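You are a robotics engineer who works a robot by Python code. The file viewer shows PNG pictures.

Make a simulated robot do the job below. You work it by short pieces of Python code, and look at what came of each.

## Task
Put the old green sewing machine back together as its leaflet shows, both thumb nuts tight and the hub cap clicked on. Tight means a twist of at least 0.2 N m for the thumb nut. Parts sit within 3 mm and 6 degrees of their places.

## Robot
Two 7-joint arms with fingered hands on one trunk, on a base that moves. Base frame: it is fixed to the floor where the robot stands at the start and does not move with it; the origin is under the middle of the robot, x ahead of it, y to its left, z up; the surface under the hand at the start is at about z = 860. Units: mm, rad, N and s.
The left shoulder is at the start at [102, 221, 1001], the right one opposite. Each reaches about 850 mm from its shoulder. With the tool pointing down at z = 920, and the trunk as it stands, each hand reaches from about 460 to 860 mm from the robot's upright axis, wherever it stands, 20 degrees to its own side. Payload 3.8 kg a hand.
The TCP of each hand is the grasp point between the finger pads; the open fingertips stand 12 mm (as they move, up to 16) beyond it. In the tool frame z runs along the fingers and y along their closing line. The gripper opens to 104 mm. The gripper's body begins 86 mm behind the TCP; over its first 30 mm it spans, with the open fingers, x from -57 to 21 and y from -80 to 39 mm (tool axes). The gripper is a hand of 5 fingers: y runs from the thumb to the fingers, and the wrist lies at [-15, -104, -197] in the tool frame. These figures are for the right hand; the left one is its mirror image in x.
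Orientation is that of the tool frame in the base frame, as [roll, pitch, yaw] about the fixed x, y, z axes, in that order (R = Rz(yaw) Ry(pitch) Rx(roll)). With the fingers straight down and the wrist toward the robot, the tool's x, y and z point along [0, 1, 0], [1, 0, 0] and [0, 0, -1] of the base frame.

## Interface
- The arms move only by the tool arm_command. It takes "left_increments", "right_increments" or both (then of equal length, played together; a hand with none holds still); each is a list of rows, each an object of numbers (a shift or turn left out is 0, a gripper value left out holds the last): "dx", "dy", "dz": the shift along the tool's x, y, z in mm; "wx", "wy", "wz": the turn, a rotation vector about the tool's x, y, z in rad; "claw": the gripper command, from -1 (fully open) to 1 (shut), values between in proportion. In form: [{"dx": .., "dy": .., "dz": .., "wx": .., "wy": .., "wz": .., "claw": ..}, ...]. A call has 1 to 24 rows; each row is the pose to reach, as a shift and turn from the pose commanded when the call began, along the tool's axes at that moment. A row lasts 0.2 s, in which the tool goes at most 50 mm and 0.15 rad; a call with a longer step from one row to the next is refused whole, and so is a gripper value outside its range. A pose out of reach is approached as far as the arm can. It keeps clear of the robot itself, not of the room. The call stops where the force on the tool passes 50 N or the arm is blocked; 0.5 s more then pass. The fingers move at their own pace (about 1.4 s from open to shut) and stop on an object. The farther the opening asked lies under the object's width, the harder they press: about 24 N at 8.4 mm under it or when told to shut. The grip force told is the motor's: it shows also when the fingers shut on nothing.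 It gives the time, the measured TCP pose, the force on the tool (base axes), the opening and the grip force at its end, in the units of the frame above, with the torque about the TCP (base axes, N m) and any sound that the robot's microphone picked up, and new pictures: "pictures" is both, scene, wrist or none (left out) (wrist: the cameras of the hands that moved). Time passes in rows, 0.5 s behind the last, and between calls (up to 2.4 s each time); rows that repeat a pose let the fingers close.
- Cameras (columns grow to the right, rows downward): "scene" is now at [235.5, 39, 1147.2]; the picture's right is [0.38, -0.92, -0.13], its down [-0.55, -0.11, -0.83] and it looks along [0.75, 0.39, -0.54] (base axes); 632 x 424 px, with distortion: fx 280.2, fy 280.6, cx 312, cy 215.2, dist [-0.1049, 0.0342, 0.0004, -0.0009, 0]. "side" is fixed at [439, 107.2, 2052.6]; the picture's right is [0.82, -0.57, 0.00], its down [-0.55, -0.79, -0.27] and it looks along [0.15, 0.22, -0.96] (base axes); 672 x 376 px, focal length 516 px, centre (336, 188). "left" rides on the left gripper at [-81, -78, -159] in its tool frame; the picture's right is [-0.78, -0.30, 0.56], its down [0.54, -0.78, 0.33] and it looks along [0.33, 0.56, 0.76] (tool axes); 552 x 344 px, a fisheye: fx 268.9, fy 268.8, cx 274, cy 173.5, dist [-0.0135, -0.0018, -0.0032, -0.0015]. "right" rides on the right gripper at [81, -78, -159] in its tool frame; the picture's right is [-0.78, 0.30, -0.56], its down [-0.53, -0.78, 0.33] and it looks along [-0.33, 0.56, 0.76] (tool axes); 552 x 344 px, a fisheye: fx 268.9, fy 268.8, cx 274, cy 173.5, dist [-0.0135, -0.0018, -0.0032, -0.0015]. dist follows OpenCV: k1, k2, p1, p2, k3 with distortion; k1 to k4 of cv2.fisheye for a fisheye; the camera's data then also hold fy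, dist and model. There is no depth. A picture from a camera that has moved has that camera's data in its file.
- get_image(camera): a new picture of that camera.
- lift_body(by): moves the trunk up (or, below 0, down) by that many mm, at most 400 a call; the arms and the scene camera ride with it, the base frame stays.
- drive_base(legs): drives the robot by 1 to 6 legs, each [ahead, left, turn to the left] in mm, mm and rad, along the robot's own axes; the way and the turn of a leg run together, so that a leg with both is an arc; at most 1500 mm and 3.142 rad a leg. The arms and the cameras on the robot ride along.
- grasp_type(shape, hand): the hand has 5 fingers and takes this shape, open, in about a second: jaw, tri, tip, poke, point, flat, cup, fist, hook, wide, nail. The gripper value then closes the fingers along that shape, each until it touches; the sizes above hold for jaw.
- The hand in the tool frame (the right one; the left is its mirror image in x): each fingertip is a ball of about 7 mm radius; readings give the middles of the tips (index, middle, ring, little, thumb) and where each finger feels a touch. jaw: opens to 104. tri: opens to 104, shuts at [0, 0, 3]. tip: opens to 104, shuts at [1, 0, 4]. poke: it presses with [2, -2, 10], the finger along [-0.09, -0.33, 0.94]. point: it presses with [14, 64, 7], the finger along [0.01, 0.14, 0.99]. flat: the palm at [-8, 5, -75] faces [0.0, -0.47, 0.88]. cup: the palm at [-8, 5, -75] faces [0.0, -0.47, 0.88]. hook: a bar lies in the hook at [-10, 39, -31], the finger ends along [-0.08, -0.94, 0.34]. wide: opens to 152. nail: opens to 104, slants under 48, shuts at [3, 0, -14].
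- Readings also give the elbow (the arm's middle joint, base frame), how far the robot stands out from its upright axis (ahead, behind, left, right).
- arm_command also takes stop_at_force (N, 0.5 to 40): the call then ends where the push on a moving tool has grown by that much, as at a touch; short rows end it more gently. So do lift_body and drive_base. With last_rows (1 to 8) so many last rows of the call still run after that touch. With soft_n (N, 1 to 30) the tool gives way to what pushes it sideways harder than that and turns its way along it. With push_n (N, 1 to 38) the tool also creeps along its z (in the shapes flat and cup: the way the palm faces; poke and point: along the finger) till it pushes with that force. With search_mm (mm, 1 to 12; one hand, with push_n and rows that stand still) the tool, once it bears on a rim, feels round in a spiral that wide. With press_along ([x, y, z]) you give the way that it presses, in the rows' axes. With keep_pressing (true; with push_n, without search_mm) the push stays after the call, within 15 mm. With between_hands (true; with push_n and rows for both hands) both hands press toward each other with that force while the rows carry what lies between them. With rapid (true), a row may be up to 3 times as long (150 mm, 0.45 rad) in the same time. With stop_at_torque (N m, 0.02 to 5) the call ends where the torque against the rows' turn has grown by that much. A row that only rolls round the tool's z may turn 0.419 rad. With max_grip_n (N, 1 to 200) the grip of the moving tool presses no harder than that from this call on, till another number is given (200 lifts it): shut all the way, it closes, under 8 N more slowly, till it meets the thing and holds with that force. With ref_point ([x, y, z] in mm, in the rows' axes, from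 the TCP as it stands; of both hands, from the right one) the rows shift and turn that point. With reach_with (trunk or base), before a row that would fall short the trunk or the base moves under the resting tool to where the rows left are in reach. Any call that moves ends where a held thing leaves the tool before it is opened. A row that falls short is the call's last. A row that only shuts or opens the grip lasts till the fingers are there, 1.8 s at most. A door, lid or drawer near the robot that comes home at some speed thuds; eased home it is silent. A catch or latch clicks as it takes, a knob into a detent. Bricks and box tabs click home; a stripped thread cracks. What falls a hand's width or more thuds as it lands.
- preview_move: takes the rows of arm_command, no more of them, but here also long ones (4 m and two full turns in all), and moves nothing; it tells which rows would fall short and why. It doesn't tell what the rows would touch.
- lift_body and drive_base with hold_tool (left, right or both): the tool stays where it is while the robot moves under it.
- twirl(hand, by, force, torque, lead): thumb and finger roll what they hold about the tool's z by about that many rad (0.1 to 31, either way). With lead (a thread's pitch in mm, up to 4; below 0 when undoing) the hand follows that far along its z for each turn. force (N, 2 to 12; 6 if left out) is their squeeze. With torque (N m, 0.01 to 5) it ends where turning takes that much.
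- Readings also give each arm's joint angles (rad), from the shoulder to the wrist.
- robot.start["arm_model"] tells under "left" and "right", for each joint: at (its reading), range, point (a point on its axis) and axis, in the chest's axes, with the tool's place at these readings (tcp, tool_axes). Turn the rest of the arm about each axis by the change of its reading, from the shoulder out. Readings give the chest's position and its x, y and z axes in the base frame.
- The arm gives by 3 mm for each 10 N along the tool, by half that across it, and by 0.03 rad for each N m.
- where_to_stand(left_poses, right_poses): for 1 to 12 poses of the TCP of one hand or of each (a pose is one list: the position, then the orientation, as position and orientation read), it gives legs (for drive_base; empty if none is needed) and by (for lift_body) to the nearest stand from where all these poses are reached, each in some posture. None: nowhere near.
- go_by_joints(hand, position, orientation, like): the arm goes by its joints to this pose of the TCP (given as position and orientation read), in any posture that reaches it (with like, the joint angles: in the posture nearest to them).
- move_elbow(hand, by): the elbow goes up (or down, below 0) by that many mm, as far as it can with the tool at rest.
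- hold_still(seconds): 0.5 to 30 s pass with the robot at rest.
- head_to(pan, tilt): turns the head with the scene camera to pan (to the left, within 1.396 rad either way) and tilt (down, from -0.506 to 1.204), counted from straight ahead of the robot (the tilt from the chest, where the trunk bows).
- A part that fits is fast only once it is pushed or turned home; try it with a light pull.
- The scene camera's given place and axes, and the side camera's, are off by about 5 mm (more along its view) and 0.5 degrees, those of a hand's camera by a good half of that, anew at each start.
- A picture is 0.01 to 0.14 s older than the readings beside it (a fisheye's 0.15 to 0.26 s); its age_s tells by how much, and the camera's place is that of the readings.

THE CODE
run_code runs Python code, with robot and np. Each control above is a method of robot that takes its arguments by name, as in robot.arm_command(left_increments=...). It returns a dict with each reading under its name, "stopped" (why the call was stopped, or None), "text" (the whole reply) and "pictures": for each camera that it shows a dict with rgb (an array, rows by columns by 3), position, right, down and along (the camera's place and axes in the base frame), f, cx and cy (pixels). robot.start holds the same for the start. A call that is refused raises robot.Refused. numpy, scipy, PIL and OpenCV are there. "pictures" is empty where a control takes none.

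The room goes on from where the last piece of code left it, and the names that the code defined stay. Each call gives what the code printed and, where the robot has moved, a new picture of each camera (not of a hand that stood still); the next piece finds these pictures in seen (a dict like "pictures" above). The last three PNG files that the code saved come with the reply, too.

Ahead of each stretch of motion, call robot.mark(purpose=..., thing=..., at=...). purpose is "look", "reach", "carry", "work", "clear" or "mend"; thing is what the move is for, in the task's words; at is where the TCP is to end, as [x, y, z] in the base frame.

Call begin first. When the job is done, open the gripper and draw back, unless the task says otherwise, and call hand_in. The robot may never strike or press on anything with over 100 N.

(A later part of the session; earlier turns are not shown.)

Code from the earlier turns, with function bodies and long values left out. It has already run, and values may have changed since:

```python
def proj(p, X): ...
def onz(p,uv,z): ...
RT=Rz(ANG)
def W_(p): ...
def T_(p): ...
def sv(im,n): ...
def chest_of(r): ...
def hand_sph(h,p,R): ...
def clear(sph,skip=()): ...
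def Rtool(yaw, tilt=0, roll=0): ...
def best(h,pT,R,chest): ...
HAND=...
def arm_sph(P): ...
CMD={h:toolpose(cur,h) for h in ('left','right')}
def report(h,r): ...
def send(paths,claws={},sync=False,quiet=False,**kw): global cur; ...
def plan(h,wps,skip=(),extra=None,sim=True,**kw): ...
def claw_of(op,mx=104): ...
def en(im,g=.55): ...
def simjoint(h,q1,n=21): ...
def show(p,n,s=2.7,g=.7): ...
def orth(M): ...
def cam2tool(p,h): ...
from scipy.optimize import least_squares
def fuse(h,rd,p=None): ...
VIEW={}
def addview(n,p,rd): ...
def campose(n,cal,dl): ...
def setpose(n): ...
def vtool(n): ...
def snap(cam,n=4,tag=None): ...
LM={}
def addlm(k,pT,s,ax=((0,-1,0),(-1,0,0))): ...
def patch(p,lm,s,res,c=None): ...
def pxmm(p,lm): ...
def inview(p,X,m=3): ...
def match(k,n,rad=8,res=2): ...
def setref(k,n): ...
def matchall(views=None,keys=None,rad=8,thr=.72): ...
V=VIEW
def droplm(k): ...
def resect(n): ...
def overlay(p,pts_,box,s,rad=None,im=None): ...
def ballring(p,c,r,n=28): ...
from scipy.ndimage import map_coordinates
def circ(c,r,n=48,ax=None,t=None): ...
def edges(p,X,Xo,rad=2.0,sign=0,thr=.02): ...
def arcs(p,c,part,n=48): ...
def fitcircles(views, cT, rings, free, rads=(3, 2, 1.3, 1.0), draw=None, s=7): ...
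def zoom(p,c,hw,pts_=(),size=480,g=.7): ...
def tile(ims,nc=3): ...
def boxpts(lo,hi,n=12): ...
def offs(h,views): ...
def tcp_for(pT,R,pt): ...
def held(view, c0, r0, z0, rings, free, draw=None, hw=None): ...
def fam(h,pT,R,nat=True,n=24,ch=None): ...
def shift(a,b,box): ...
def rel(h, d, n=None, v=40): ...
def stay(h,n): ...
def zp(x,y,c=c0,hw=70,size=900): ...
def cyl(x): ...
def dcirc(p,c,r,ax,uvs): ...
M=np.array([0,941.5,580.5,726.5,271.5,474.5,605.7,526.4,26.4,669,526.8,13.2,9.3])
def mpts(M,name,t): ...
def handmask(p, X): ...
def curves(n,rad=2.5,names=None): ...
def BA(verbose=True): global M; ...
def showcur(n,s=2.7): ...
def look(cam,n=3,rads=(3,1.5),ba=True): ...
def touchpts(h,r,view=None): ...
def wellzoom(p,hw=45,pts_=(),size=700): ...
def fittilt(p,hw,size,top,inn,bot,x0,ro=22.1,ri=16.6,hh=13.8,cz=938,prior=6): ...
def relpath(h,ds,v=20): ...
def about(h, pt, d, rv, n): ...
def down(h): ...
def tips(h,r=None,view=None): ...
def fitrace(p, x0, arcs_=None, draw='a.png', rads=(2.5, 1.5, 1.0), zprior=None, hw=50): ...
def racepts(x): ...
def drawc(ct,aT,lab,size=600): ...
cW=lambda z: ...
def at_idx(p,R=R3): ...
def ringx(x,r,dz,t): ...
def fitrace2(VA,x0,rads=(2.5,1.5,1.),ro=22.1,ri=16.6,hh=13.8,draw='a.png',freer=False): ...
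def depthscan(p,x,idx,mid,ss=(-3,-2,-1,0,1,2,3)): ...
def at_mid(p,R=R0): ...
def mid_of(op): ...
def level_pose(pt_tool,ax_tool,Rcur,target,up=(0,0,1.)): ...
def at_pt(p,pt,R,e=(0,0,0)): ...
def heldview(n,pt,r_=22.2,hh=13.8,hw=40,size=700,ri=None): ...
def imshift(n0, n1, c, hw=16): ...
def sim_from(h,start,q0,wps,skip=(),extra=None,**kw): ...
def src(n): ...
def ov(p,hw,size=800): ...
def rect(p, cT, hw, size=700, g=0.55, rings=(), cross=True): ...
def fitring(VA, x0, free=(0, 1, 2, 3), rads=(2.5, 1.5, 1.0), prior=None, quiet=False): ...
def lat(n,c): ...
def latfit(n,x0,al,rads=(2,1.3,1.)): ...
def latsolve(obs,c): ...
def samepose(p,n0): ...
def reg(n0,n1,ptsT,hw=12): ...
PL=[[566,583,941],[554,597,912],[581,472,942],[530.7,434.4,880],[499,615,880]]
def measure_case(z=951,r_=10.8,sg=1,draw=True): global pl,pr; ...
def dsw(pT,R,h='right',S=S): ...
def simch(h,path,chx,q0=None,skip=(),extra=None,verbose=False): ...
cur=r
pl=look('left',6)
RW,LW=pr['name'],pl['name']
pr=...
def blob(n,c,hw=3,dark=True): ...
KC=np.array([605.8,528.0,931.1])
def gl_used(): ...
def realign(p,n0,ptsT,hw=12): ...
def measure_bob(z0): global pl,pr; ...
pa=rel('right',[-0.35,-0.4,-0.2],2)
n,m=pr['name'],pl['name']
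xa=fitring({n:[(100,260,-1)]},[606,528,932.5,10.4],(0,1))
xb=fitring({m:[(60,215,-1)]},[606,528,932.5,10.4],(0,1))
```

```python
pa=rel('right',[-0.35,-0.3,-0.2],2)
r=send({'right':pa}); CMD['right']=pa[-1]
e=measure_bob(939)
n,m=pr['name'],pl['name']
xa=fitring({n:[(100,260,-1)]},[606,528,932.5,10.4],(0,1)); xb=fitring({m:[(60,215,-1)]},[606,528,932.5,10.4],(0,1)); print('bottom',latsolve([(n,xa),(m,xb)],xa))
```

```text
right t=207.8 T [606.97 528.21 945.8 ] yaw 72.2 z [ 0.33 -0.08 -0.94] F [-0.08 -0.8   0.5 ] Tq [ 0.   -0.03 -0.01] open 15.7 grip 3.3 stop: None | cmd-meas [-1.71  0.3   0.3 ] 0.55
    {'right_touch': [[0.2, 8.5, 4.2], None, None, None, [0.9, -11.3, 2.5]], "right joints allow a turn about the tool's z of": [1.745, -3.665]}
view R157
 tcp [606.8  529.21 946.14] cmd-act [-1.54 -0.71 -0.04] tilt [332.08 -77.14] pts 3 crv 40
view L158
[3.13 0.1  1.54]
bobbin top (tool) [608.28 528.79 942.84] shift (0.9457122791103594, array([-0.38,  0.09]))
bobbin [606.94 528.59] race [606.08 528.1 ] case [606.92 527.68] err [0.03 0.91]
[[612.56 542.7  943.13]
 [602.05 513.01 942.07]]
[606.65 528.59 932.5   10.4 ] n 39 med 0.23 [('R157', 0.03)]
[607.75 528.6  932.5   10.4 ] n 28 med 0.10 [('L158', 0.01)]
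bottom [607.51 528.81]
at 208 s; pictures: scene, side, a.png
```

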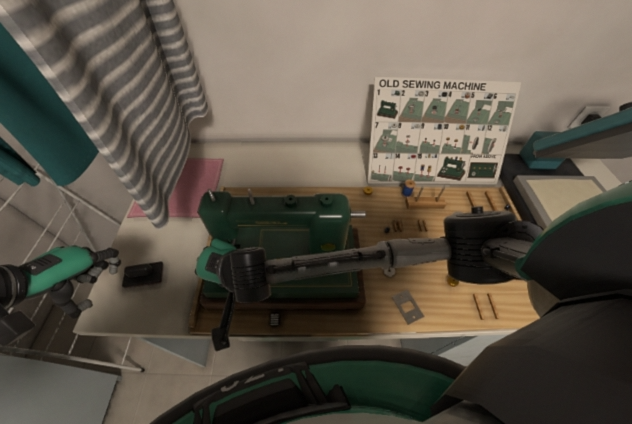

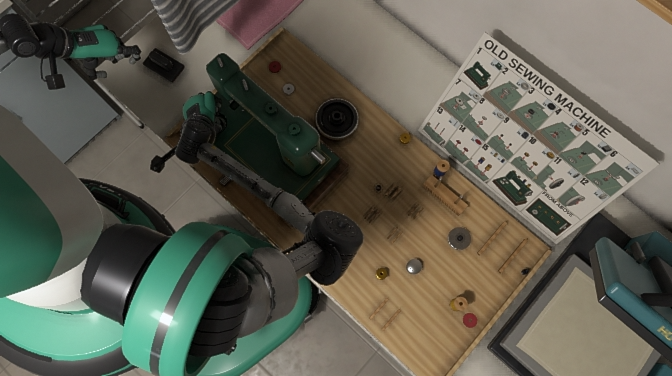

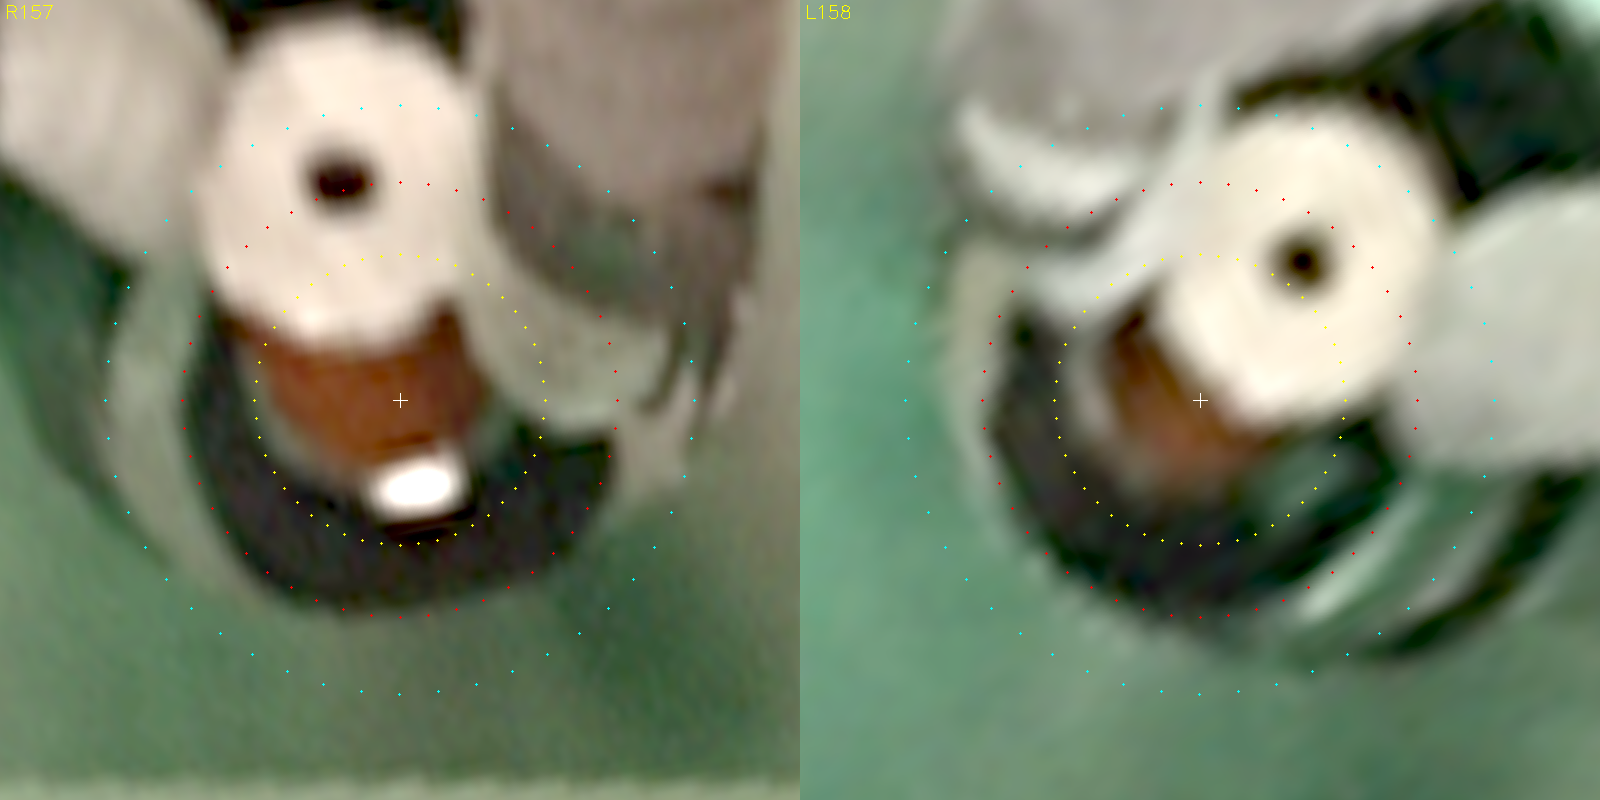

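```python
pa=rel('right',[-0.15,-0.3,-0.1],2)
r=send({'right':pa}); CMD['right']=pa[-1]
e=measure_bob(939)
n,m=pr['name'],pl['name']
xa=fitring({n:[(100,260,-1)]},[606,528,932.5,10.4],(0,1)); xb=fitring({m:[(60,215,-1)]},[606,528,932.5,10.4],(0,1)); print('bottom',latsolve([(n,xa),(m,xb)],xa))
```

```text
right t=208.6 T [606.22 528.07 946.5 ] yaw 72.2 z [ 0.33 -0.08 -0.94] F [ 0.27 -0.16  0.1 ] Tq [ 0.01 -0.03  0.03] open 15.7 grip 2.7 stop: None | cmd-meas [-1.11  0.14 -0.5 ] 0.55
    {'right_touch': [[0.7, 8.9, 3.6], None, None, None, [0.8, -10.4, 2.9]], "right joints allow a turn about the tool's z of": [1.745, -3.665]}
view R159
 tcp [605.63 528.4  946.02] cmd-act [-0.52 -0.2  -0.02] tilt [332.58 -77.31] pts 2 crv 35
view L160
[3.13 0.11 1.53]
bobbin top (tool) [607.11 527.98 942.72] shift (0.9467390161264054, array([-0.41,  0.09]))
bobbin [605.93 527.86] race [606.03 528.13] case [606.87 527.72] err [-0.94  0.15]
[[611.39 541.88 943.01]
 [600.88 512.19 941.95]]
[605.42 527.68 932.5   10.4 ] n 34 med 0.28 [('R159', 0.12)]
[605.52 527.49 932.5   10.4 ] n 35 med 0.15 [('L160', -0.0)]
bottom [605.34 527.66]
at 209 s; pictures: scene, side, a.png
```

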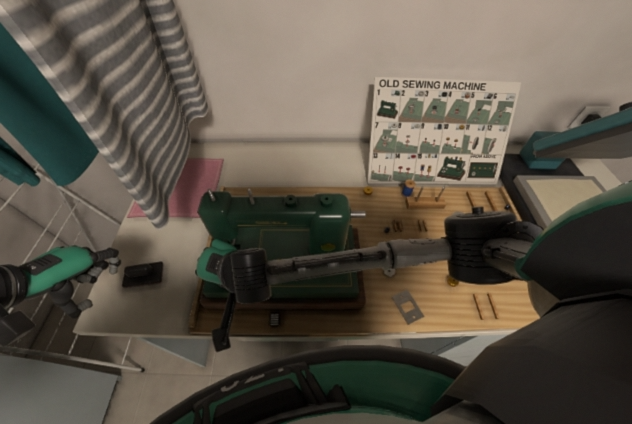

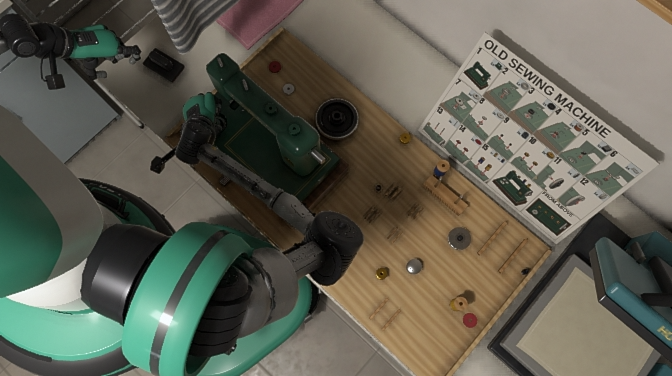

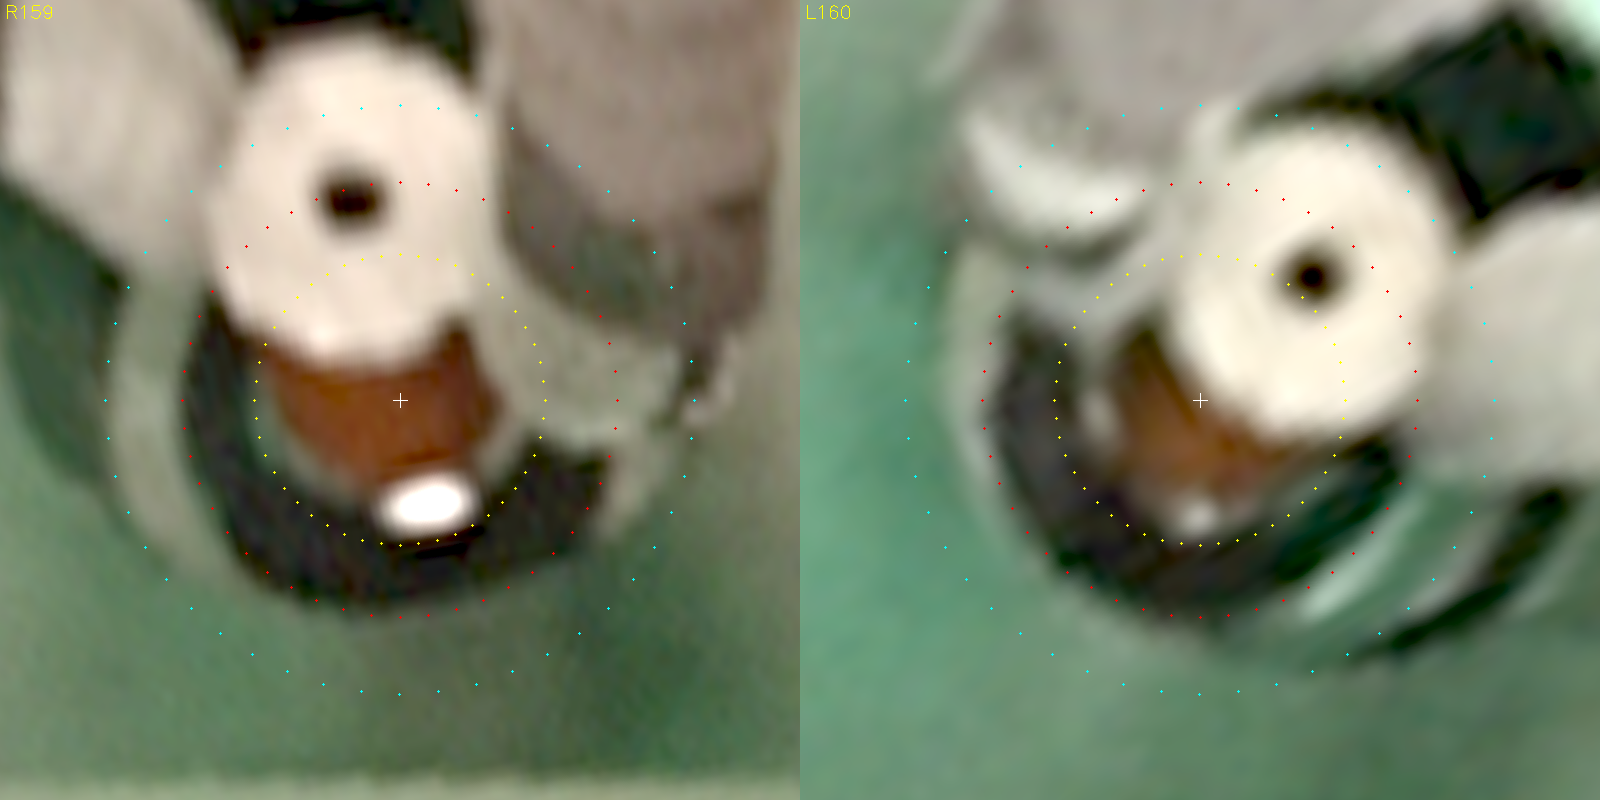

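```python
robot.mark(purpose='clear',thing='bobbin',at=[float(x) for x in CMD['right'][0]])
r=send({'right':stay('right',1)},{'right':claw_of(24.5)},max_grip_n=12)
pr=look('right'); pl=snap('left',5); realign(pl,LW,PL[0:4])
sv(tile([rect(V[n],KC,30,800,rings=(22.1,16.3,10.4)) for n in [pr['name'],pl['name']]],2),'a.png')
```

```text
right t=210.1 T [606.22 528.07 946.6 ] yaw 72.2 z [ 0.33 -0.08 -0.94] F [ 1.22 -0.48  1.  ] Tq [-0.01 -0.02 -0.02] open 23.3 grip 0.0 stop: None | cmd-meas [-1.11  0.14 -0.6 ] 0.55
    {'left_mean force': [0.14, -0.11, 0.15], 'right_mean force': [0.12, -0.23, 0.18], 'right_touch': [[3.3, 26.2, 5.9], None, None, None, [4.2, -26.1, 9.8]], "right joints allow a turn about the tool's z of": [1.745, -3.665]}
view R161
 tcp [605.65 528.41 946.25] cmd-act [-0.54 -0.2  -0.25] tilt [333.   -76.77] pts 2 crv 37
view L162
at 210 s; pictures: scene, right, side, a.png
```

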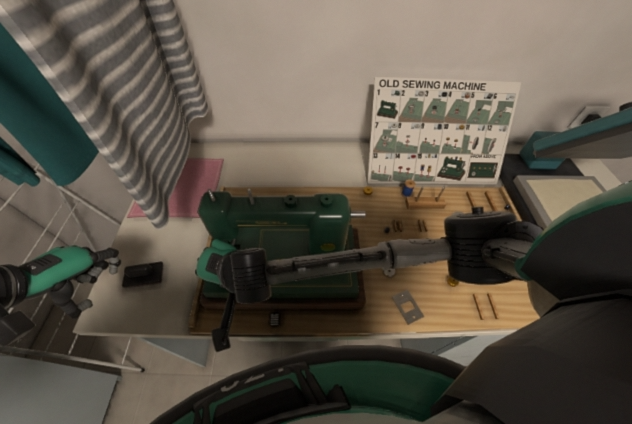

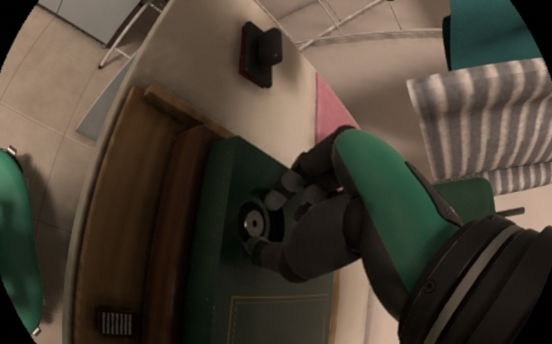

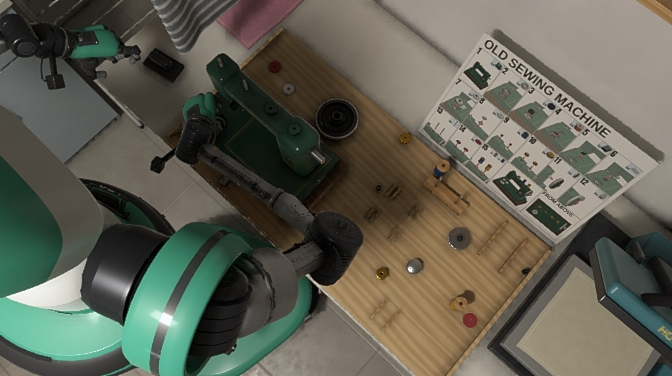

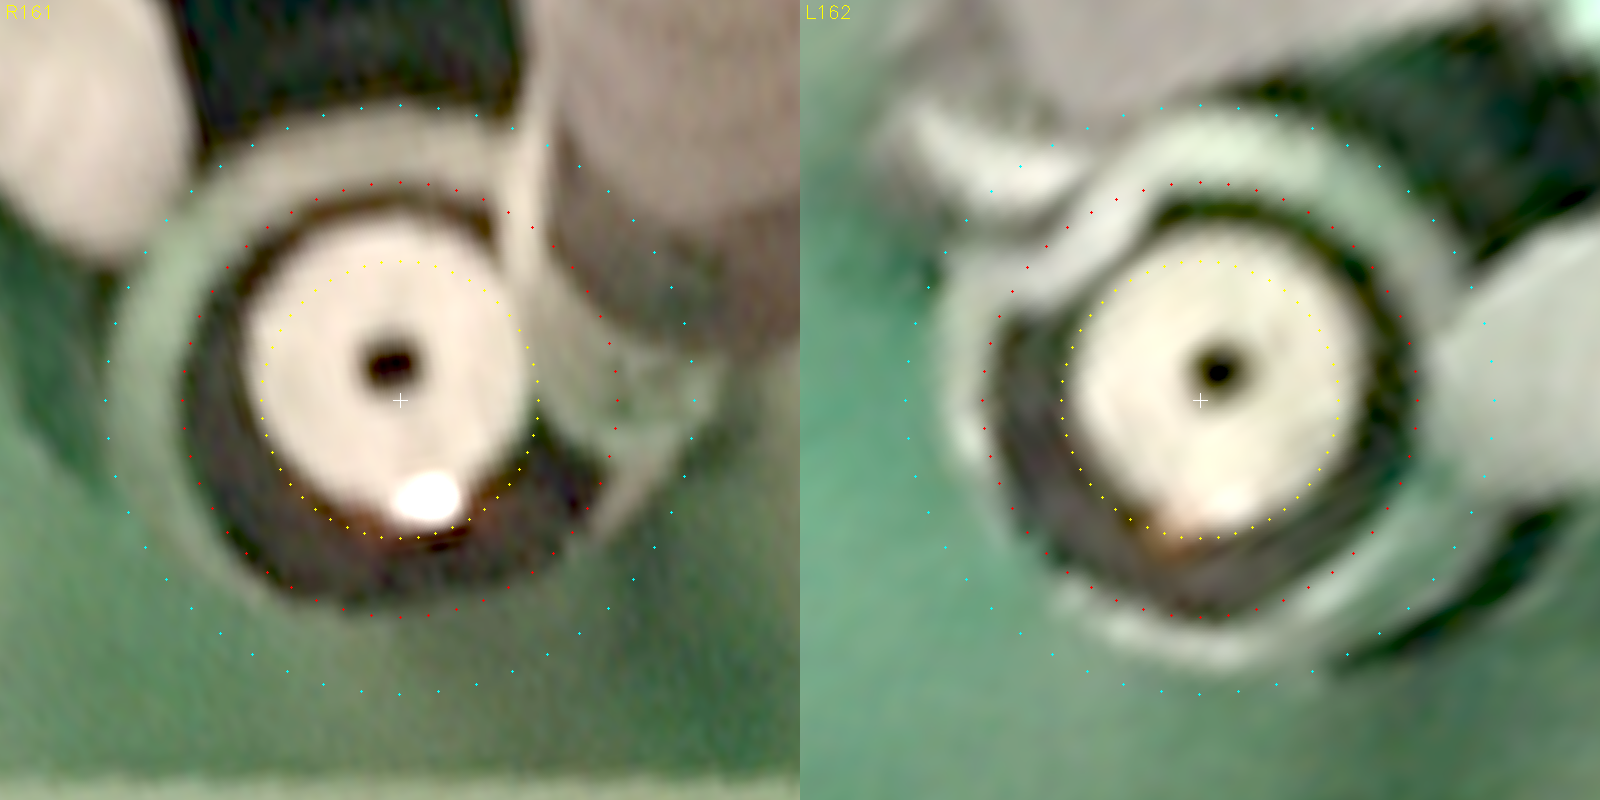

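```python
n,m=pr['name'],pl['name']
print(fitring({n:[(-40,150,-1)],m:[(90,140,-1),(-120,20,-1)]},[606.3,528,933.3,10.4]))
def views_of(x,k=9,lim=None):
    x=W_(x); ns=[n for n in VIEW if inview(V[n],x,12) and not (n[0] in 'LR' and handmask(V[n],x[None])[0])]
    return sorted(ns,key=lambda n:np.linalg.norm(V[n]['position']-x)/V[n]['f'])
Fp=np.array([530.7,434.4,880.])
ns=views_of(Fp); print([(n,int(np.linalg.norm(V[n]['position']-W_(Fp)))) for n in ns][:60])
```

```text
[606.44 528.02 933.16  10.69] n 96 med 0.08 [('R161', 0.05), ('L162', -0.01), ('L162', -0.07)]
[606.44 528.02 933.16  10.69]
[('L18', 174), ('L19', 197), ('R143', 207), ('R141', 207), ('R145', 208), ('R147', 208), ('R139', 208), ('R151', 209), ('R137', 209), ('R153', 209), ('R157', 209), ('R155', 209), ('R149', 209), ('R159', 209), ('R161', 209), ('R134', 217), ('R135', 218), ('L87', 218), ('L86', 219), ('R121', 219), ('R119', 219), ('R123', 219), ('R115', 219), ('R111', 220), ('R117', 220), ('R113', 220), ('R125', 220), ('L17', 223), ('L74', 224), ('L84', 224), ('L85', 224), ('L69', 225), ('R108', 226), ('L72', 231), ('L71', 232), ('L73', 232), ('L70', 235), ('L92', 235), ('L39', 235), ('L79', 235), ('L68', 236), ('L77', 236), ('L78', 237), ('L44', 237), ('L90', 240), ('L42', 240), ('L76', 241), ('L91', 241), ('L75', 245), ('L37', 245), ('L34', 245), ('L56', 245), ('L60', 245), ('L57', 245), ('L35', 246), ('L81', 247), ('L40', 247), ('L52', 248), ('L53', 248), ('L83', 251)]
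at 210 s; pictures: none, as the robot has not moved
```

```python
def boxpts(c,hu,hv,yaw=0,n=6):
    s=np.linspace(-1,1,n); P=np.array([[a*hu,b*hv] for a in (-1,1) for b in s]+[[a*hu,b*hv] for b in (-1,1) for a in s]); ca,sa=np.cos(np.radians(yaw)),np.sin(np.radians(yaw))
    return np.c_[c[0]+P[:,0]*ca-P[:,1]*sa,c[1]+P[:,0]*sa+P[:,1]*ca,np.full(len(P),c[2])]@RT.T
sel=['L18','L19','R143','L87','L17','R130','L69','L39','R131']
for n in sel: print(n,T_(V[n]['position']).round())
sv(tile([zoom(V[n],proj(V[n],W_(Fp)),30,[boxpts(Fp,13,9),boxpts([Fp[0],Fp[1],872.5],13,9)],520) for n in sel]),'a.png')
Sp=np.array([M[9],M[10],M[1]]); ns=views_of(Sp); print([(n,int(np.linalg.norm(V[n]['position']-W_(Sp)))) for n in ns][:50])
```

```text
L18 [ 580.  420. 1047.]
L19 [ 581.  421. 1071.]
R143 [ 457.  490. 1066.]
L87 [ 546.  332. 1072.]
L17 [ 581.  423. 1097.]
R130 [ 376.  167. 1035.]
L69 [ 552.  394. 1101.]
L39 [ 581.  393. 1106.]
R131 [ 375.  162. 1012.]
[('L18', 174), ('L19', 188), ('L96', 200), ('L100', 200), ('L99', 200), ('L97', 201), ('L98', 201), ('L95', 201), ('L94', 201), ('L101', 202), ('L93', 203), ('L17', 206), ('L21', 215), ('L20', 218), ('L92', 222), ('L90', 225), ('L91', 226), ('L39', 229), ('L80', 230), ('L83', 231), ('L44', 232), ('L84', 234), ('L85', 234), ('L37', 234), ('L34', 235), ('L82', 235), ('L81', 235), ('L89', 235), ('L42', 236), ('L35', 237), ('L69', 237), ('L52', 240), ('L53', 240), ('L56', 240), ('L57', 241), ('L74', 241), ('L40', 241), ('L46', 243), ('L60', 243), ('L48', 243), ('L51', 244), ('L31', 244), ('L71', 245), ('L68', 245), ('L32', 245), ('L72', 246), ('L30', 246), ('L102', 247), ('L70', 247), ('L54', 247)]
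at 210 s; pictures: a.png
```

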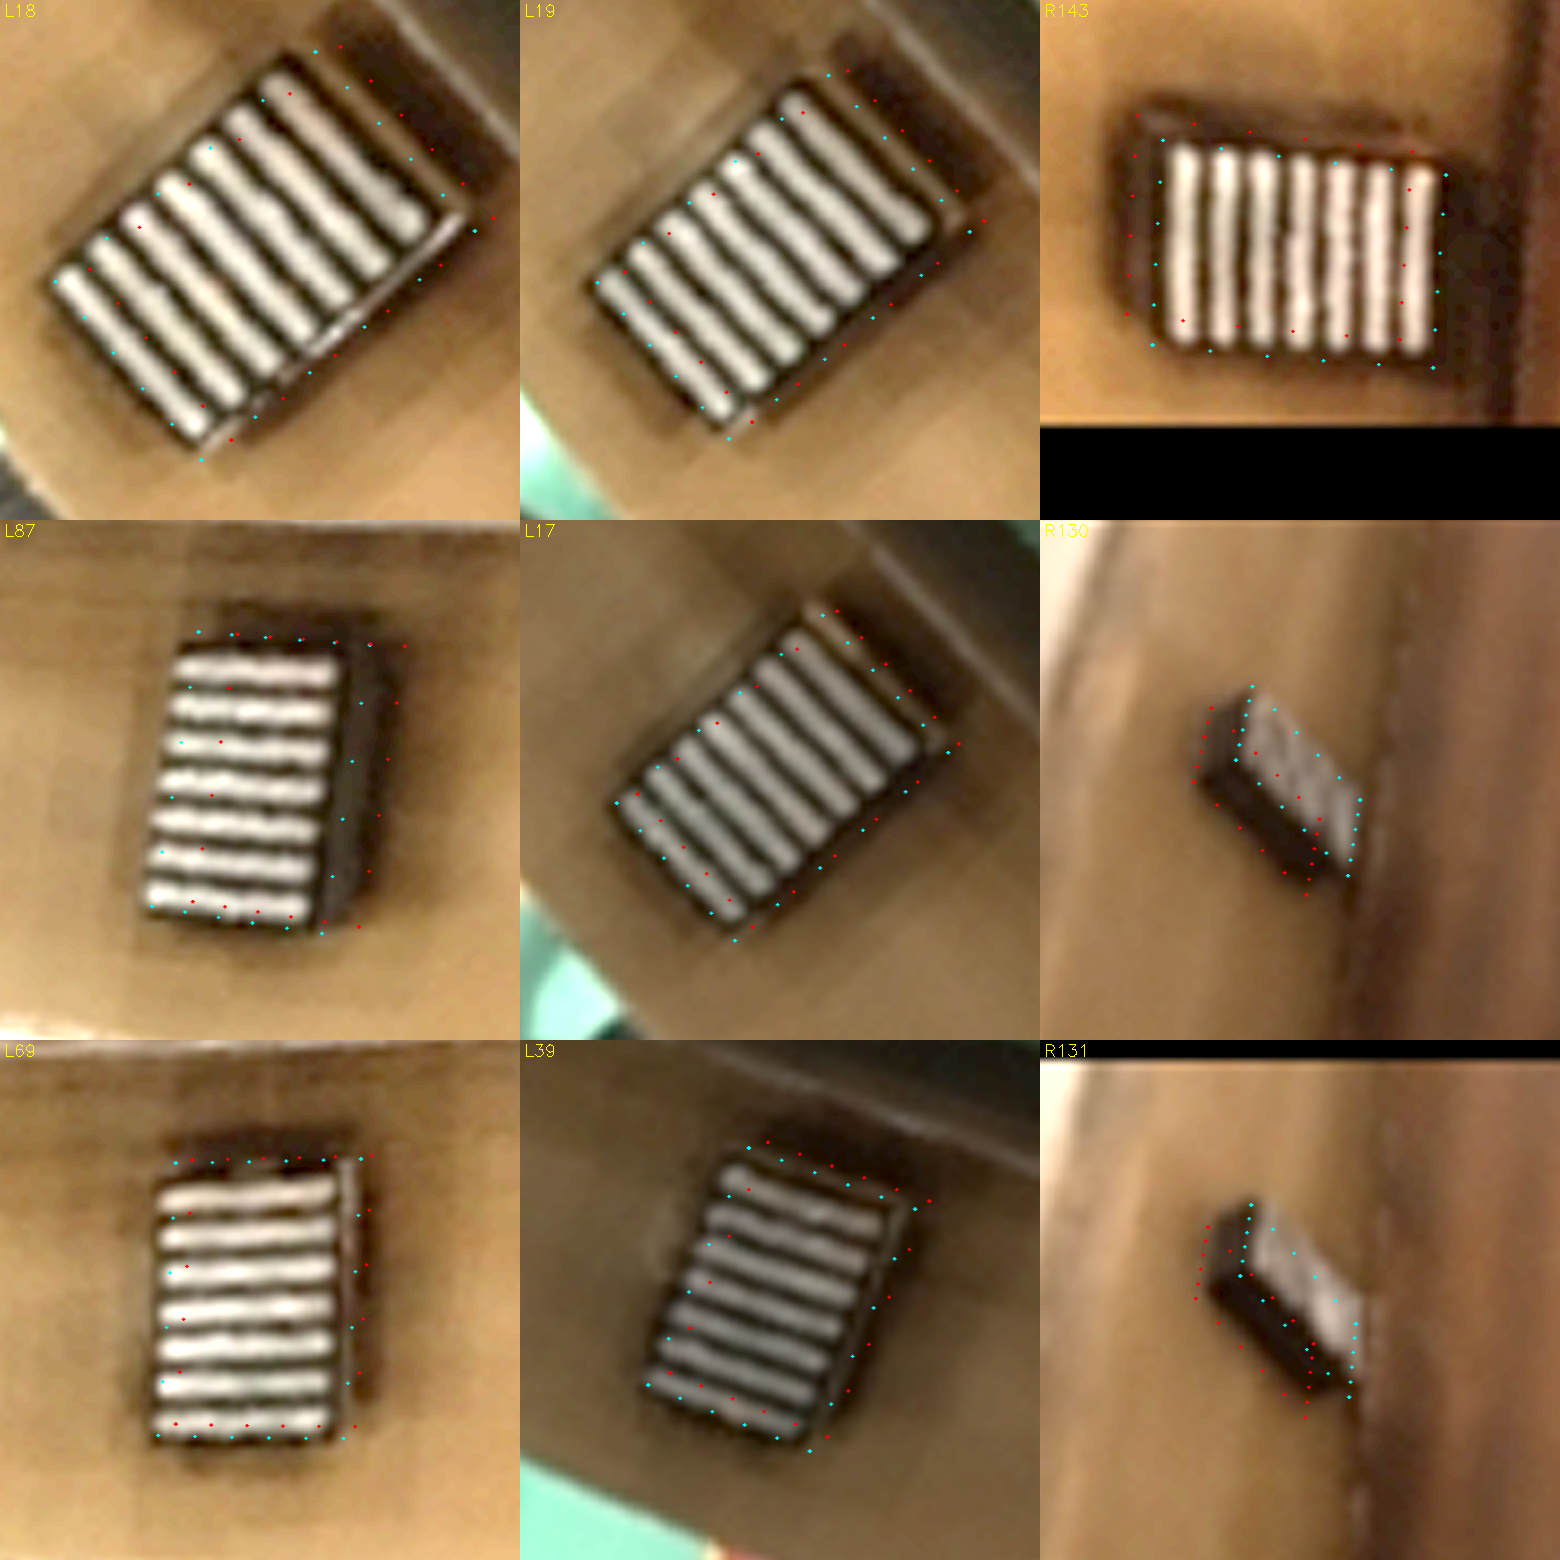

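```python
print({k:(v if not isinstance(v,np.ndarray) or v.size>3 else T_(v)) for k,v in LM['feedtop'].items()})
def teethfit(views,x0,free=(0,1,2,3,4,5),quiet=False):
    # x = u,v,z,yaw(deg),pitch,half width ; model image of 7 bright bars, gain and offset per view
    a,b=np.meshgrid(np.linspace(-12.6,12.6,85),np.linspace(-8.6,8.6,44),indexing='ij'); a=a.ravel(); b=b.ravel()
    G={n:V[n]['rgb'].astype(float).mean(2) for n in views}
    def f(y):
        x=np.array(x0,float); x[list(free)]=y; ca,sa=np.cos(np.radians(x[3])),np.sin(np.radians(x[3]))
        X=np.c_[x[0]+a*ca-b*sa,x[1]+a*sa+b*ca,np.full(len(a),x[2])]@RT.T; out=[]
        mdl=sum(np.exp(-.5*((a-k*x[4])/.85)**2) for k in range(-3,4))/(1+np.exp((np.abs(b)-x[5])/.35))
        for n in views:
            uv=proj(V[n],X); I=map_coordinates(G[n],[uv[:,1],uv[:,0]],order=3); I=(I-I.mean())/I.std(); m_=(mdl-mdl.mean())/mdl.std(); out.append(I-m_)
        return np.concatenate(out)
    so=least_squares(f,np.array(x0,float)[list(free)],diff_step=None,x_scale=1,loss='soft_l1'); x=np.array(x0,float); x[list(free)]=so.x
    if not quiet: print(x.round(2),'rms %.2f'%np.sqrt((so.fun**2).mean()))
    return x
for n in ['L18','L19','R143','L87','L69','R125']:
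    c=blob(n,proj(V[n],W_([530,435,882])),22,dark=False); print(n,T_(onz(V[n],c,882)))
xf=teethfit(['L18','L19','R143','L87','L69','R125'],[530,434.9,882.3,0,3.55,7.8])
sv(tile([rect(V[n],xf[:3],20,500) for n in ['L18','R143','L87']]+[rect(V[n],Sp,34,500) for n in ['L18','L19','L96','L101','R127','R125']]),'a.png')
```

```text
Traceback (most recent call last):
  File "code199", line 1, in <module>
    print({k:(v if not isinstance(v,np.ndarray) or v.size>3 else T_(v)) for k,v in LM['feedtop'].items()})
                                                                 ~~^^^
  File "code5", line 6, in T_
    def T_(p): return np.asarray(p,float)@RT     # base -> tray
                      ~~~~~~~~~~~~~~~~~~~^~~
ValueError: matmul: Input operand 1 has a mismatch in its core dimension 0, with gufunc signature (n?,k),(k,m?)->(n?,m?) (size 3 is different from 2)
at 210 s; pictures: none, as the robot has not moved
```

```python
print(LM['feedtop'])
def teethfit(views,x0,free=(0,1,2,3,4,5),quiet=False):
    a,b=np.meshgrid(np.linspace(-12.6,12.6,85),np.linspace(-8.6,8.6,44),indexing='ij'); a=a.ravel(); b=b.ravel()
    G={n:V[n]['rgb'].astype(float).mean(2) for n in views}; x0=np.array(x0,float); free=list(free)
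    def f(y):
        x=x0.copy(); x[free]+=y; ca,sa=np.cos(np.radians(x[3])),np.sin(np.radians(x[3]))
        X=np.c_[x[0]+a*ca-b*sa,x[1]+a*sa+b*ca,np.full(len(a),x[2])]@RT.T; out=[]
        mdl=sum(np.exp(-.5*((a-k*x[4])/.85)**2) for k in range(-3,4))/(1+np.exp((np.abs(b)-x[5])/.35)); m_=(mdl-mdl.mean())/mdl.std()
        for n in views:
            uv=proj(V[n],X); I=map_coordinates(G[n],[uv[:,1],uv[:,0]],order=3); out.append((I-I.mean())/I.std()-m_)
        return np.concatenate(out)
    so=least_squares(f,np.zeros(len(free)),jac='3-point',diff_step=None,loss='soft_l1'); x=x0.copy(); x[free]+=so.x
    if not quiet: print(x.round(2),'rms %.2f'%np.sqrt((so.fun**2).mean()))
    return x
xf=teethfit(['L18','L19','R143','L87','L69','R125'],[530,434.9,882.3,0,3.55,7.8])
sv(tile([rect(V[n],xf[:3],20,500) for n in ['L18','R143','L87']]+[rect(V[n],Sp,34,500) for n in ['L18','L19','L96','L101','R127','R125']]),'a.png')
```

```text
{'p': array([420.77, 542.01, 881.47]), 's': 13, 'ex': array([ 0.22, -0.98,  0.  ]), 'ey': array([-0.98, -0.22,  0.  ]), 'ref': 'L17', 'refuv': array([381.44, 305.37]), 'refc': <function setref.<locals>.rc at 0x7f41744711c0>, 'sd': array([0.23, 0.24, 0.55])}
[529.99 435.59 881.69   2.31   3.52   8.38] rms 0.31
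at 210 s; pictures: a.png
```

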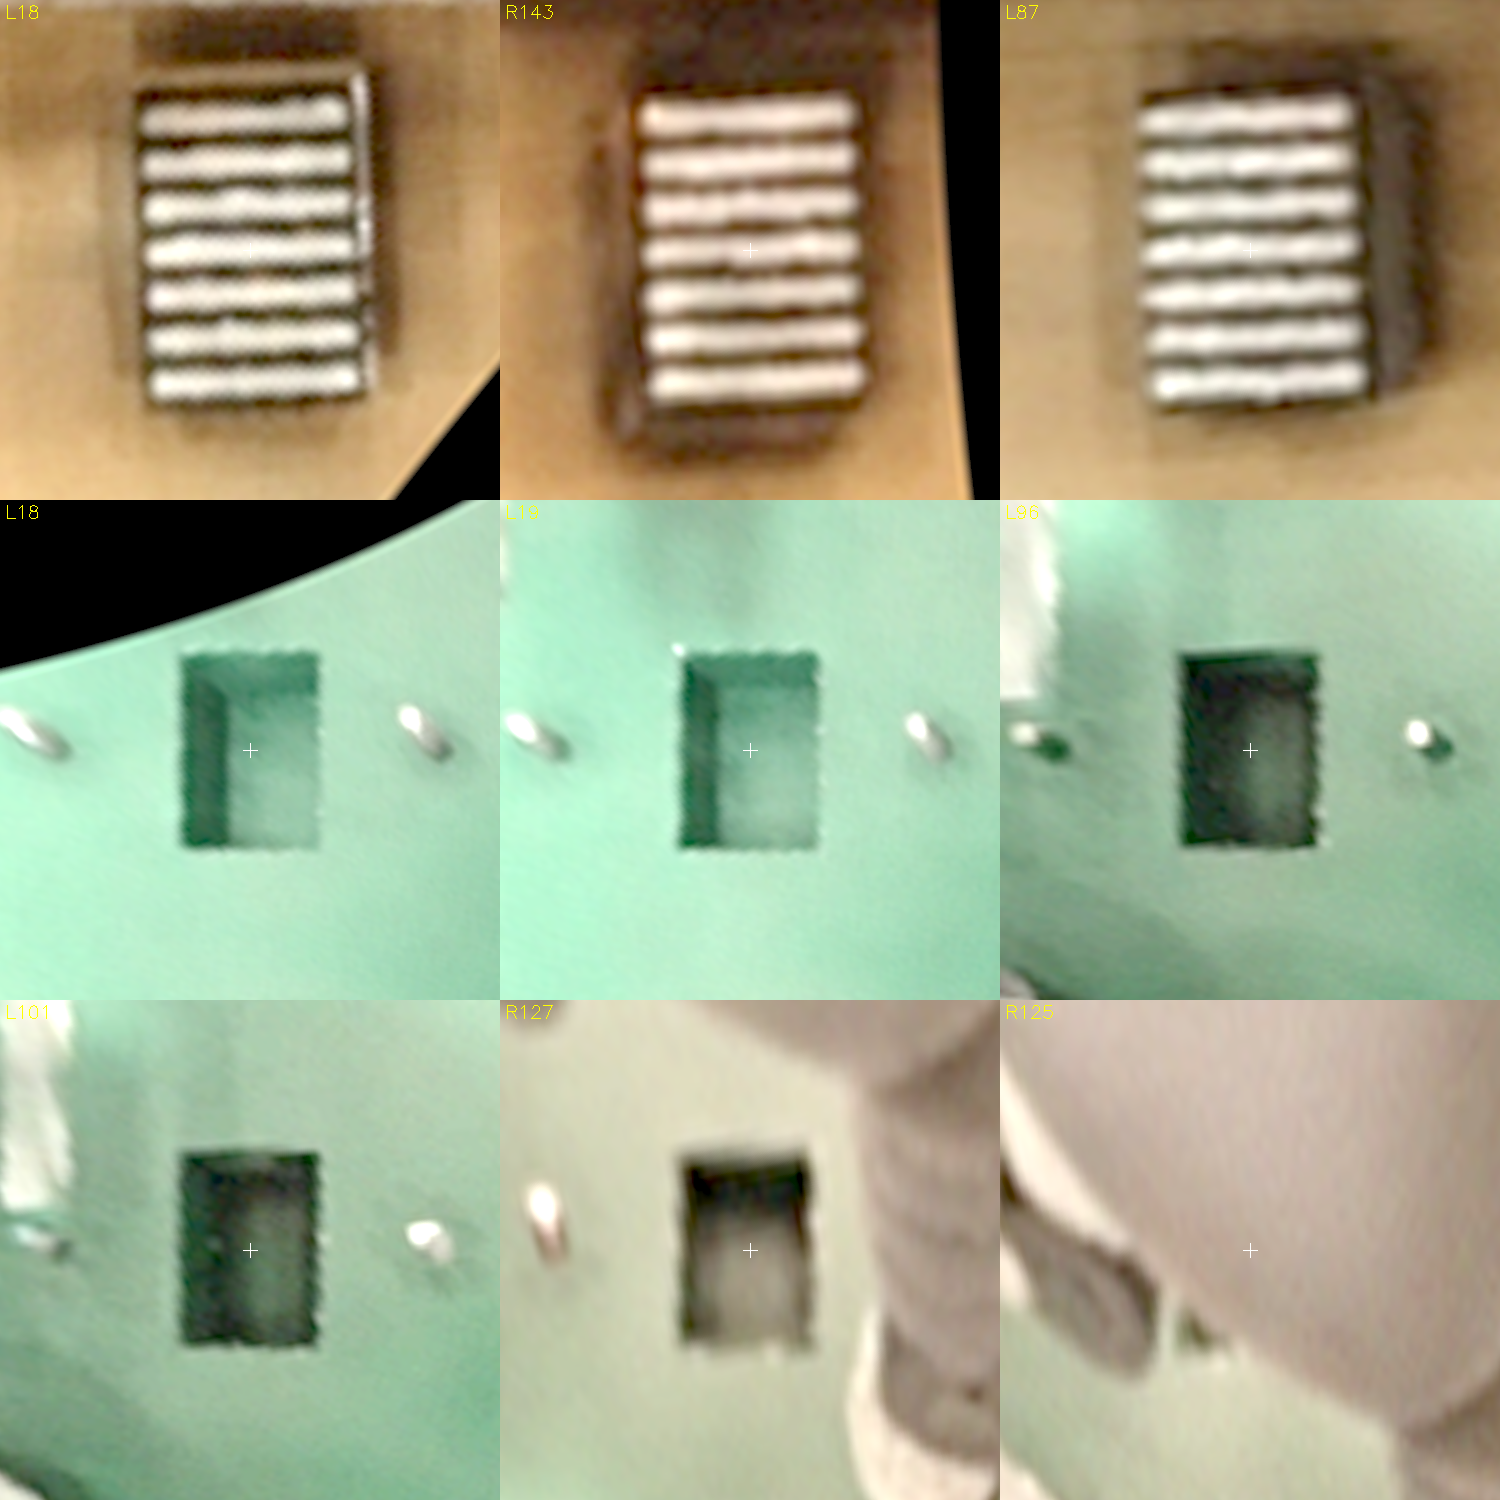

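```python
print(HAND)
ch=chest_of(cur); Fp=xf[:3].copy(); TP=np.array([0.3,0,3.6])
def tpv(h): return TP*[(-1 if h=='left' else 1),1,1]
for h in ('right','left'):
  for yaw in (90,-90):
    for tilt in (-60,-50,-45,-40,-35,-30,30,35,40,45,50,60):
        R=Rtool(yaw,tilt)
        if T_(R[:,2])[0]<0: continue
        out=[]
        for pT in (Fp+[0,0,.7],[M[9],M[10],951]):
            t=tcp_for(pT,R,tpv(h)); hs=hand_sph(h,W_(t),R); hs2=hs[np.linalg.norm(hs[:,:3]-W_(pT),axis=1)>35]
            out.append((clear(hs2),best(h,t,R,ch)))
        print(h,yaw,tilt,out)
```

```text
[[ -15.  -104.  -197.    44. ]
 [ -15.   -80.  -165.    34. ]
 [ -15.   -62.  -140.    33. ]
 [ -15.   -45.  -120.    28. ]
 [   2.   -20.  -108.    18. ]
 [ -18.   -20.  -108.    18. ]
 [ -39.   -20.  -104.    18. ]
 [   4.     5.   -93.    16. ]
 [ -16.     5.   -93.    16. ]
 [ -41.     5.   -86.    16. ]
 [   8.    28.   -80.    13. ]
 [ -11.    28.   -82.    13. ]
 [ -28.    25.   -78.    13. ]
 [ -46.    18.   -72.    12. ]
 [   8.    33.   -58.    10. ]
 [   8.    39.   -34.     9.5]
 [ -11.    24.   -37.     9. ]
 [ -10.    -2.   -37.     8. ]
 [ -26.    21.   -43.     9. ]
 [ -25.    -3.   -44.     8. ]
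 [ -40.    15.   -48.     9. ]
 [ -37.    -4.   -52.     8. ]
 [   0.   -28.   -85.    19. ]
 [   0.   -32.   -55.    12. ]
 [   0.   -30.   -28.    10. ]
 [  86.   -86.  -169.    23. ]
 [  55.   -86.  -168.    10. ]
 [  30.   -86.  -166.    12. ]]
right 90 -60 [((13.0, 'table', 15), (13.0, 28, 168.5)), ((-3.3, 'head', 20), (-3.3, 23, 115.9))]
right 90 -50 [((19.2, 'table', 15), (19.2, 24, 172.4)), ((-14.0, 'head', 20), (-14.0, 17, 107.0))]
right 90 -45 [((22.0, 'table', 15), (22.0, 24, 173.8)), ((-15.0, 'head', 20), (-15.0, 14, 94.9))]
right 90 -40 [((24.7, 'table', 15), (24.7, 22, 174.7)), ((-17.7, 'head', 13), (-17.7, 14, 82.5))]
right 90 -35 [((24.1, 'bed', 20), (24.1, 20, 167.8)), ((-25.4, 'head', 13), (-25.4, 14, 70.4))]
right 90 -30 [((18.4, 'bed', 20), (18.4, 14, 160.5)), ((-26.9, 'head', 13), (-26.9, 14, 58.8))]
right -90 30 [((27.3, 'plinth', 15), (27.3, 6, 136.8)), ((-1.2, 'head', 14), (-1.2, 4, 54.6))]
right -90 35 [((26.0, 'table', 18), (26.0, 4, 114.9)), ((2.9, 'head', 14), (2.9, 4, 67.0))]
right -90 40 [((22.6, 'table', 18), (22.6, 2, 115.6)), ((5.8, 'shirt', 25), (5.8, 0, 77.6))]
right -90 45 [((19.2, 'table', 18), (19.2, 0, 114.3)), ((8.0, 'bed', 20), (8.0, 0, 88.8))]
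right -90 50 [((15.9, 'table', 18), (15.9, 0, 114.9)), ((2.3, 'bed', 20), (2.3, 0, 99.3))]
right -90 60 [((10.0, 'table', 18), None), ((-9.1, 'bed', 20), None)]
left 90 -60 [((10.0, 'table', 18), (10.0, 10, 167.3)), ((-9.1, 'bed', 20), (-9.1, 19, 112.2))]
left 90 -50 [((15.9, 'table', 18), (15.9, 12, 170.6)), ((2.3, 'bed', 20), (2.3, 19, 121.4))]
left 90 -45 [((19.2, 'table', 18), (19.2, 17, 171.8)), ((8.0, 'bed', 20), (8.0, 19, 126.3))]
left 90 -40 [((22.6, 'table', 18), (22.6, 18, 172.8)), ((6.3, 'head', 14), (6.3, 19, 120.4))]
left 90 -35 [((26.0, 'table', 18), (26.0, 20, 173.6)), ((1.0, 'head', 14), (1.0, 19, 107.3))]
left 90 -30 [((27.3, 'plinth', 15), (27.3, 20, 174.2)), ((-4.4, 'head', 14), (-4.4, 18, 94.0))]
left -90 30 [((18.4, 'bed', 20), (18.4, 25, 163.9)), ((-25.8, 'head', 9), (-25.8, 27, 49.4))]
left -90 35 [((24.1, 'bed', 20), (24.1, 25, 171.9)), ((-20.1, 'head', 13), (-20.1, 28, 64.8))]
left -90 40 [((24.7, 'table', 15), (24.7, 25, 176.4)), ((-17.7, 'head', 13), (-17.7, 28, 79.5))]
left -90 45 [((22.0, 'table', 15), (22.0, 26, 176.0)), ((-15.0, 'head', 20), (-15.0, 28, 93.4))]
left -90 50 [((19.2, 'table', 15), (19.2, 26, 175.3)), ((-14.0, 'head', 20), (-14.0, 27, 106.3))]
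left -90 60 [((13.0, 'table', 15), (13.0, 27, 173.2)), ((-3.3, 'head', 20), (-3.3, 28, 128.6))]
at 210 s; pictures: none, as the robot has not moved
```

```python
NP=np.array([2.,0,-14])
for tilt in (20,25,30,33,36,40):
    for e in (0,5,10,15):
        R=Rtool(0,tilt)
        if T_(R[:,2])[1]<0: R=Rtool(0,-tilt)
        pT=np.array([M[9],M[10]-e,942+7.3]); t=tcp_for(pT,R,NP); hs=hand_sph('right',W_(t),R)
        cl=clear(hs,('bed',)); cl2=clear(hs+[0,0,8,0],('bed',)); lo=(T_(hs[:,:3])[:,2]-hs[:,3]-942); k=[i for i in range(len(hs)) if i not in (15,24)]
        print(tilt,e,T_(R[:,2]).round(2),cl,cl2,'low %.1f'%lo[k].min(),k[np.argmin(lo[k])],best('right',t,R,ch))
```

```text
20 0 [ 0.    0.34 -0.94] (-17.0, 'head', 7) (-20.1, 'head', 10) low 15.5 16 (-17.0, 18, 74.1)
20 5 [ 0.    0.34 -0.94] (-16.4, 'head', 10) (-17.2, 'head', 10) low 15.5 16 (-16.4, 18, 74.2)
20 10 [ 0.    0.34 -0.94] (-12.2, 'head', 10) (-13.9, 'arm', 4) low 15.5 16 (-12.2, 20, 77.0)
20 15 [ 0.    0.34 -0.94] (-11.2, 'arm', 4) (-13.9, 'arm', 4) low 15.5 16 (-11.2, 20, 74.8)
25 0 [-0.    0.42 -0.91] (-14.7, 'head', 10) (-16.7, 'head', 10) low 11.4 20 (-14.7, 18, 74.7)
25 5 [-0.    0.42 -0.91] (-11.7, 'head', 10) (-13.8, 'arm', 4) low 11.4 20 (-11.7, 15, 72.7)
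25 10 [-0.    0.42 -0.91] (-8.5, 'arm', 4) (-13.8, 'arm', 4) low 11.4 20 (-8.5, 15, 70.9)
25 15 [-0.    0.42 -0.91] (-8.5, 'arm', 4) (-13.8, 'arm', 4) low 11.4 20 (-8.5, 15, 69.3)
30 0 [ 0.    0.5  -0.87] (-11.2, 'head', 10) (-12.0, 'arm', 4) low 6.7 20 (-11.2, 13, 69.7)
30 5 [ 0.    0.5  -0.87] (-6.3, 'head', 10) (-12.0, 'arm', 4) low 6.7 20 (-6.3, 13, 68.3)
30 10 [ 0.    0.5  -0.87] (-5.0, 'arm', 4) (-12.0, 'arm', 4) low 6.7 20 (-5.0, 13, 67.1)
30 15 [ 0.    0.5  -0.87] (-5.0, 'arm', 4) (-12.0, 'arm', 4) low 6.7 20 (-5.0, 13, 66.1)
33 0 [ 0.    0.54 -0.84] (-7.8, 'head', 10) (-10.0, 'arm', 4) low 3.9 20 (-7.8, 13, 67.7)
33 5 [ 0.    0.54 -0.84] (-3.0, 'head', 10) (-10.0, 'arm', 4) low 3.9 20 (-3.0, 13, 66.6)
33 10 [ 0.    0.54 -0.84] (-2.6, 'arm', 4) (-10.0, 'arm', 4) low 3.9 20 (-2.6, 13, 65.6)
33 15 [ 0.    0.54 -0.84] (-2.6, 'arm', 4) (-10.0, 'arm', 4) low 3.9 20 (-2.6, 13, 65.0)
36 0 [-0.    0.59 -0.81] (-4.3, 'head', 10) (-7.5, 'arm', 4) low 1.1 20 (-4.3, 13, 66.1)
36 5 [-0.    0.59 -0.81] (0.1, 'arm', 4) (-7.5, 'arm', 4) low 1.1 20 (0.1, 12, 65.4)
36 10 [-0.    0.59 -0.81] (0.1, 'arm', 4) (-7.5, 'arm', 4) low 1.1 20 (0.1, 12, 64.9)
36 15 [-0.    0.59 -0.81] (0.1, 'arm', 4) (-7.5, 'arm', 4) low 1.1 20 (0.1, 12, 64.7)
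40 0 [-0.    0.64 -0.77] (0.3, 'head', 10) (-3.7, 'arm', 4) low -2.7 20 (-2.7, 12, 65.0)
40 5 [-0.    0.64 -0.77] (4.1, 'arm', 4) (-3.7, 'arm', 4) low -2.7 20 (-2.7, 12, 64.8)
40 10 [-0.    0.64 -0.77] (4.1, 'arm', 4) (-3.7, 'arm', 4) low -2.7 20 (-2.7, 12, 64.7)
40 15 [-0.    0.64 -0.77] (4.1, 'arm', 4) (-3.7, 'arm', 4) low -2.7 20 (-2.7, 12, 64.9)
at 210 s; pictures: none, as the robot has not moved
```

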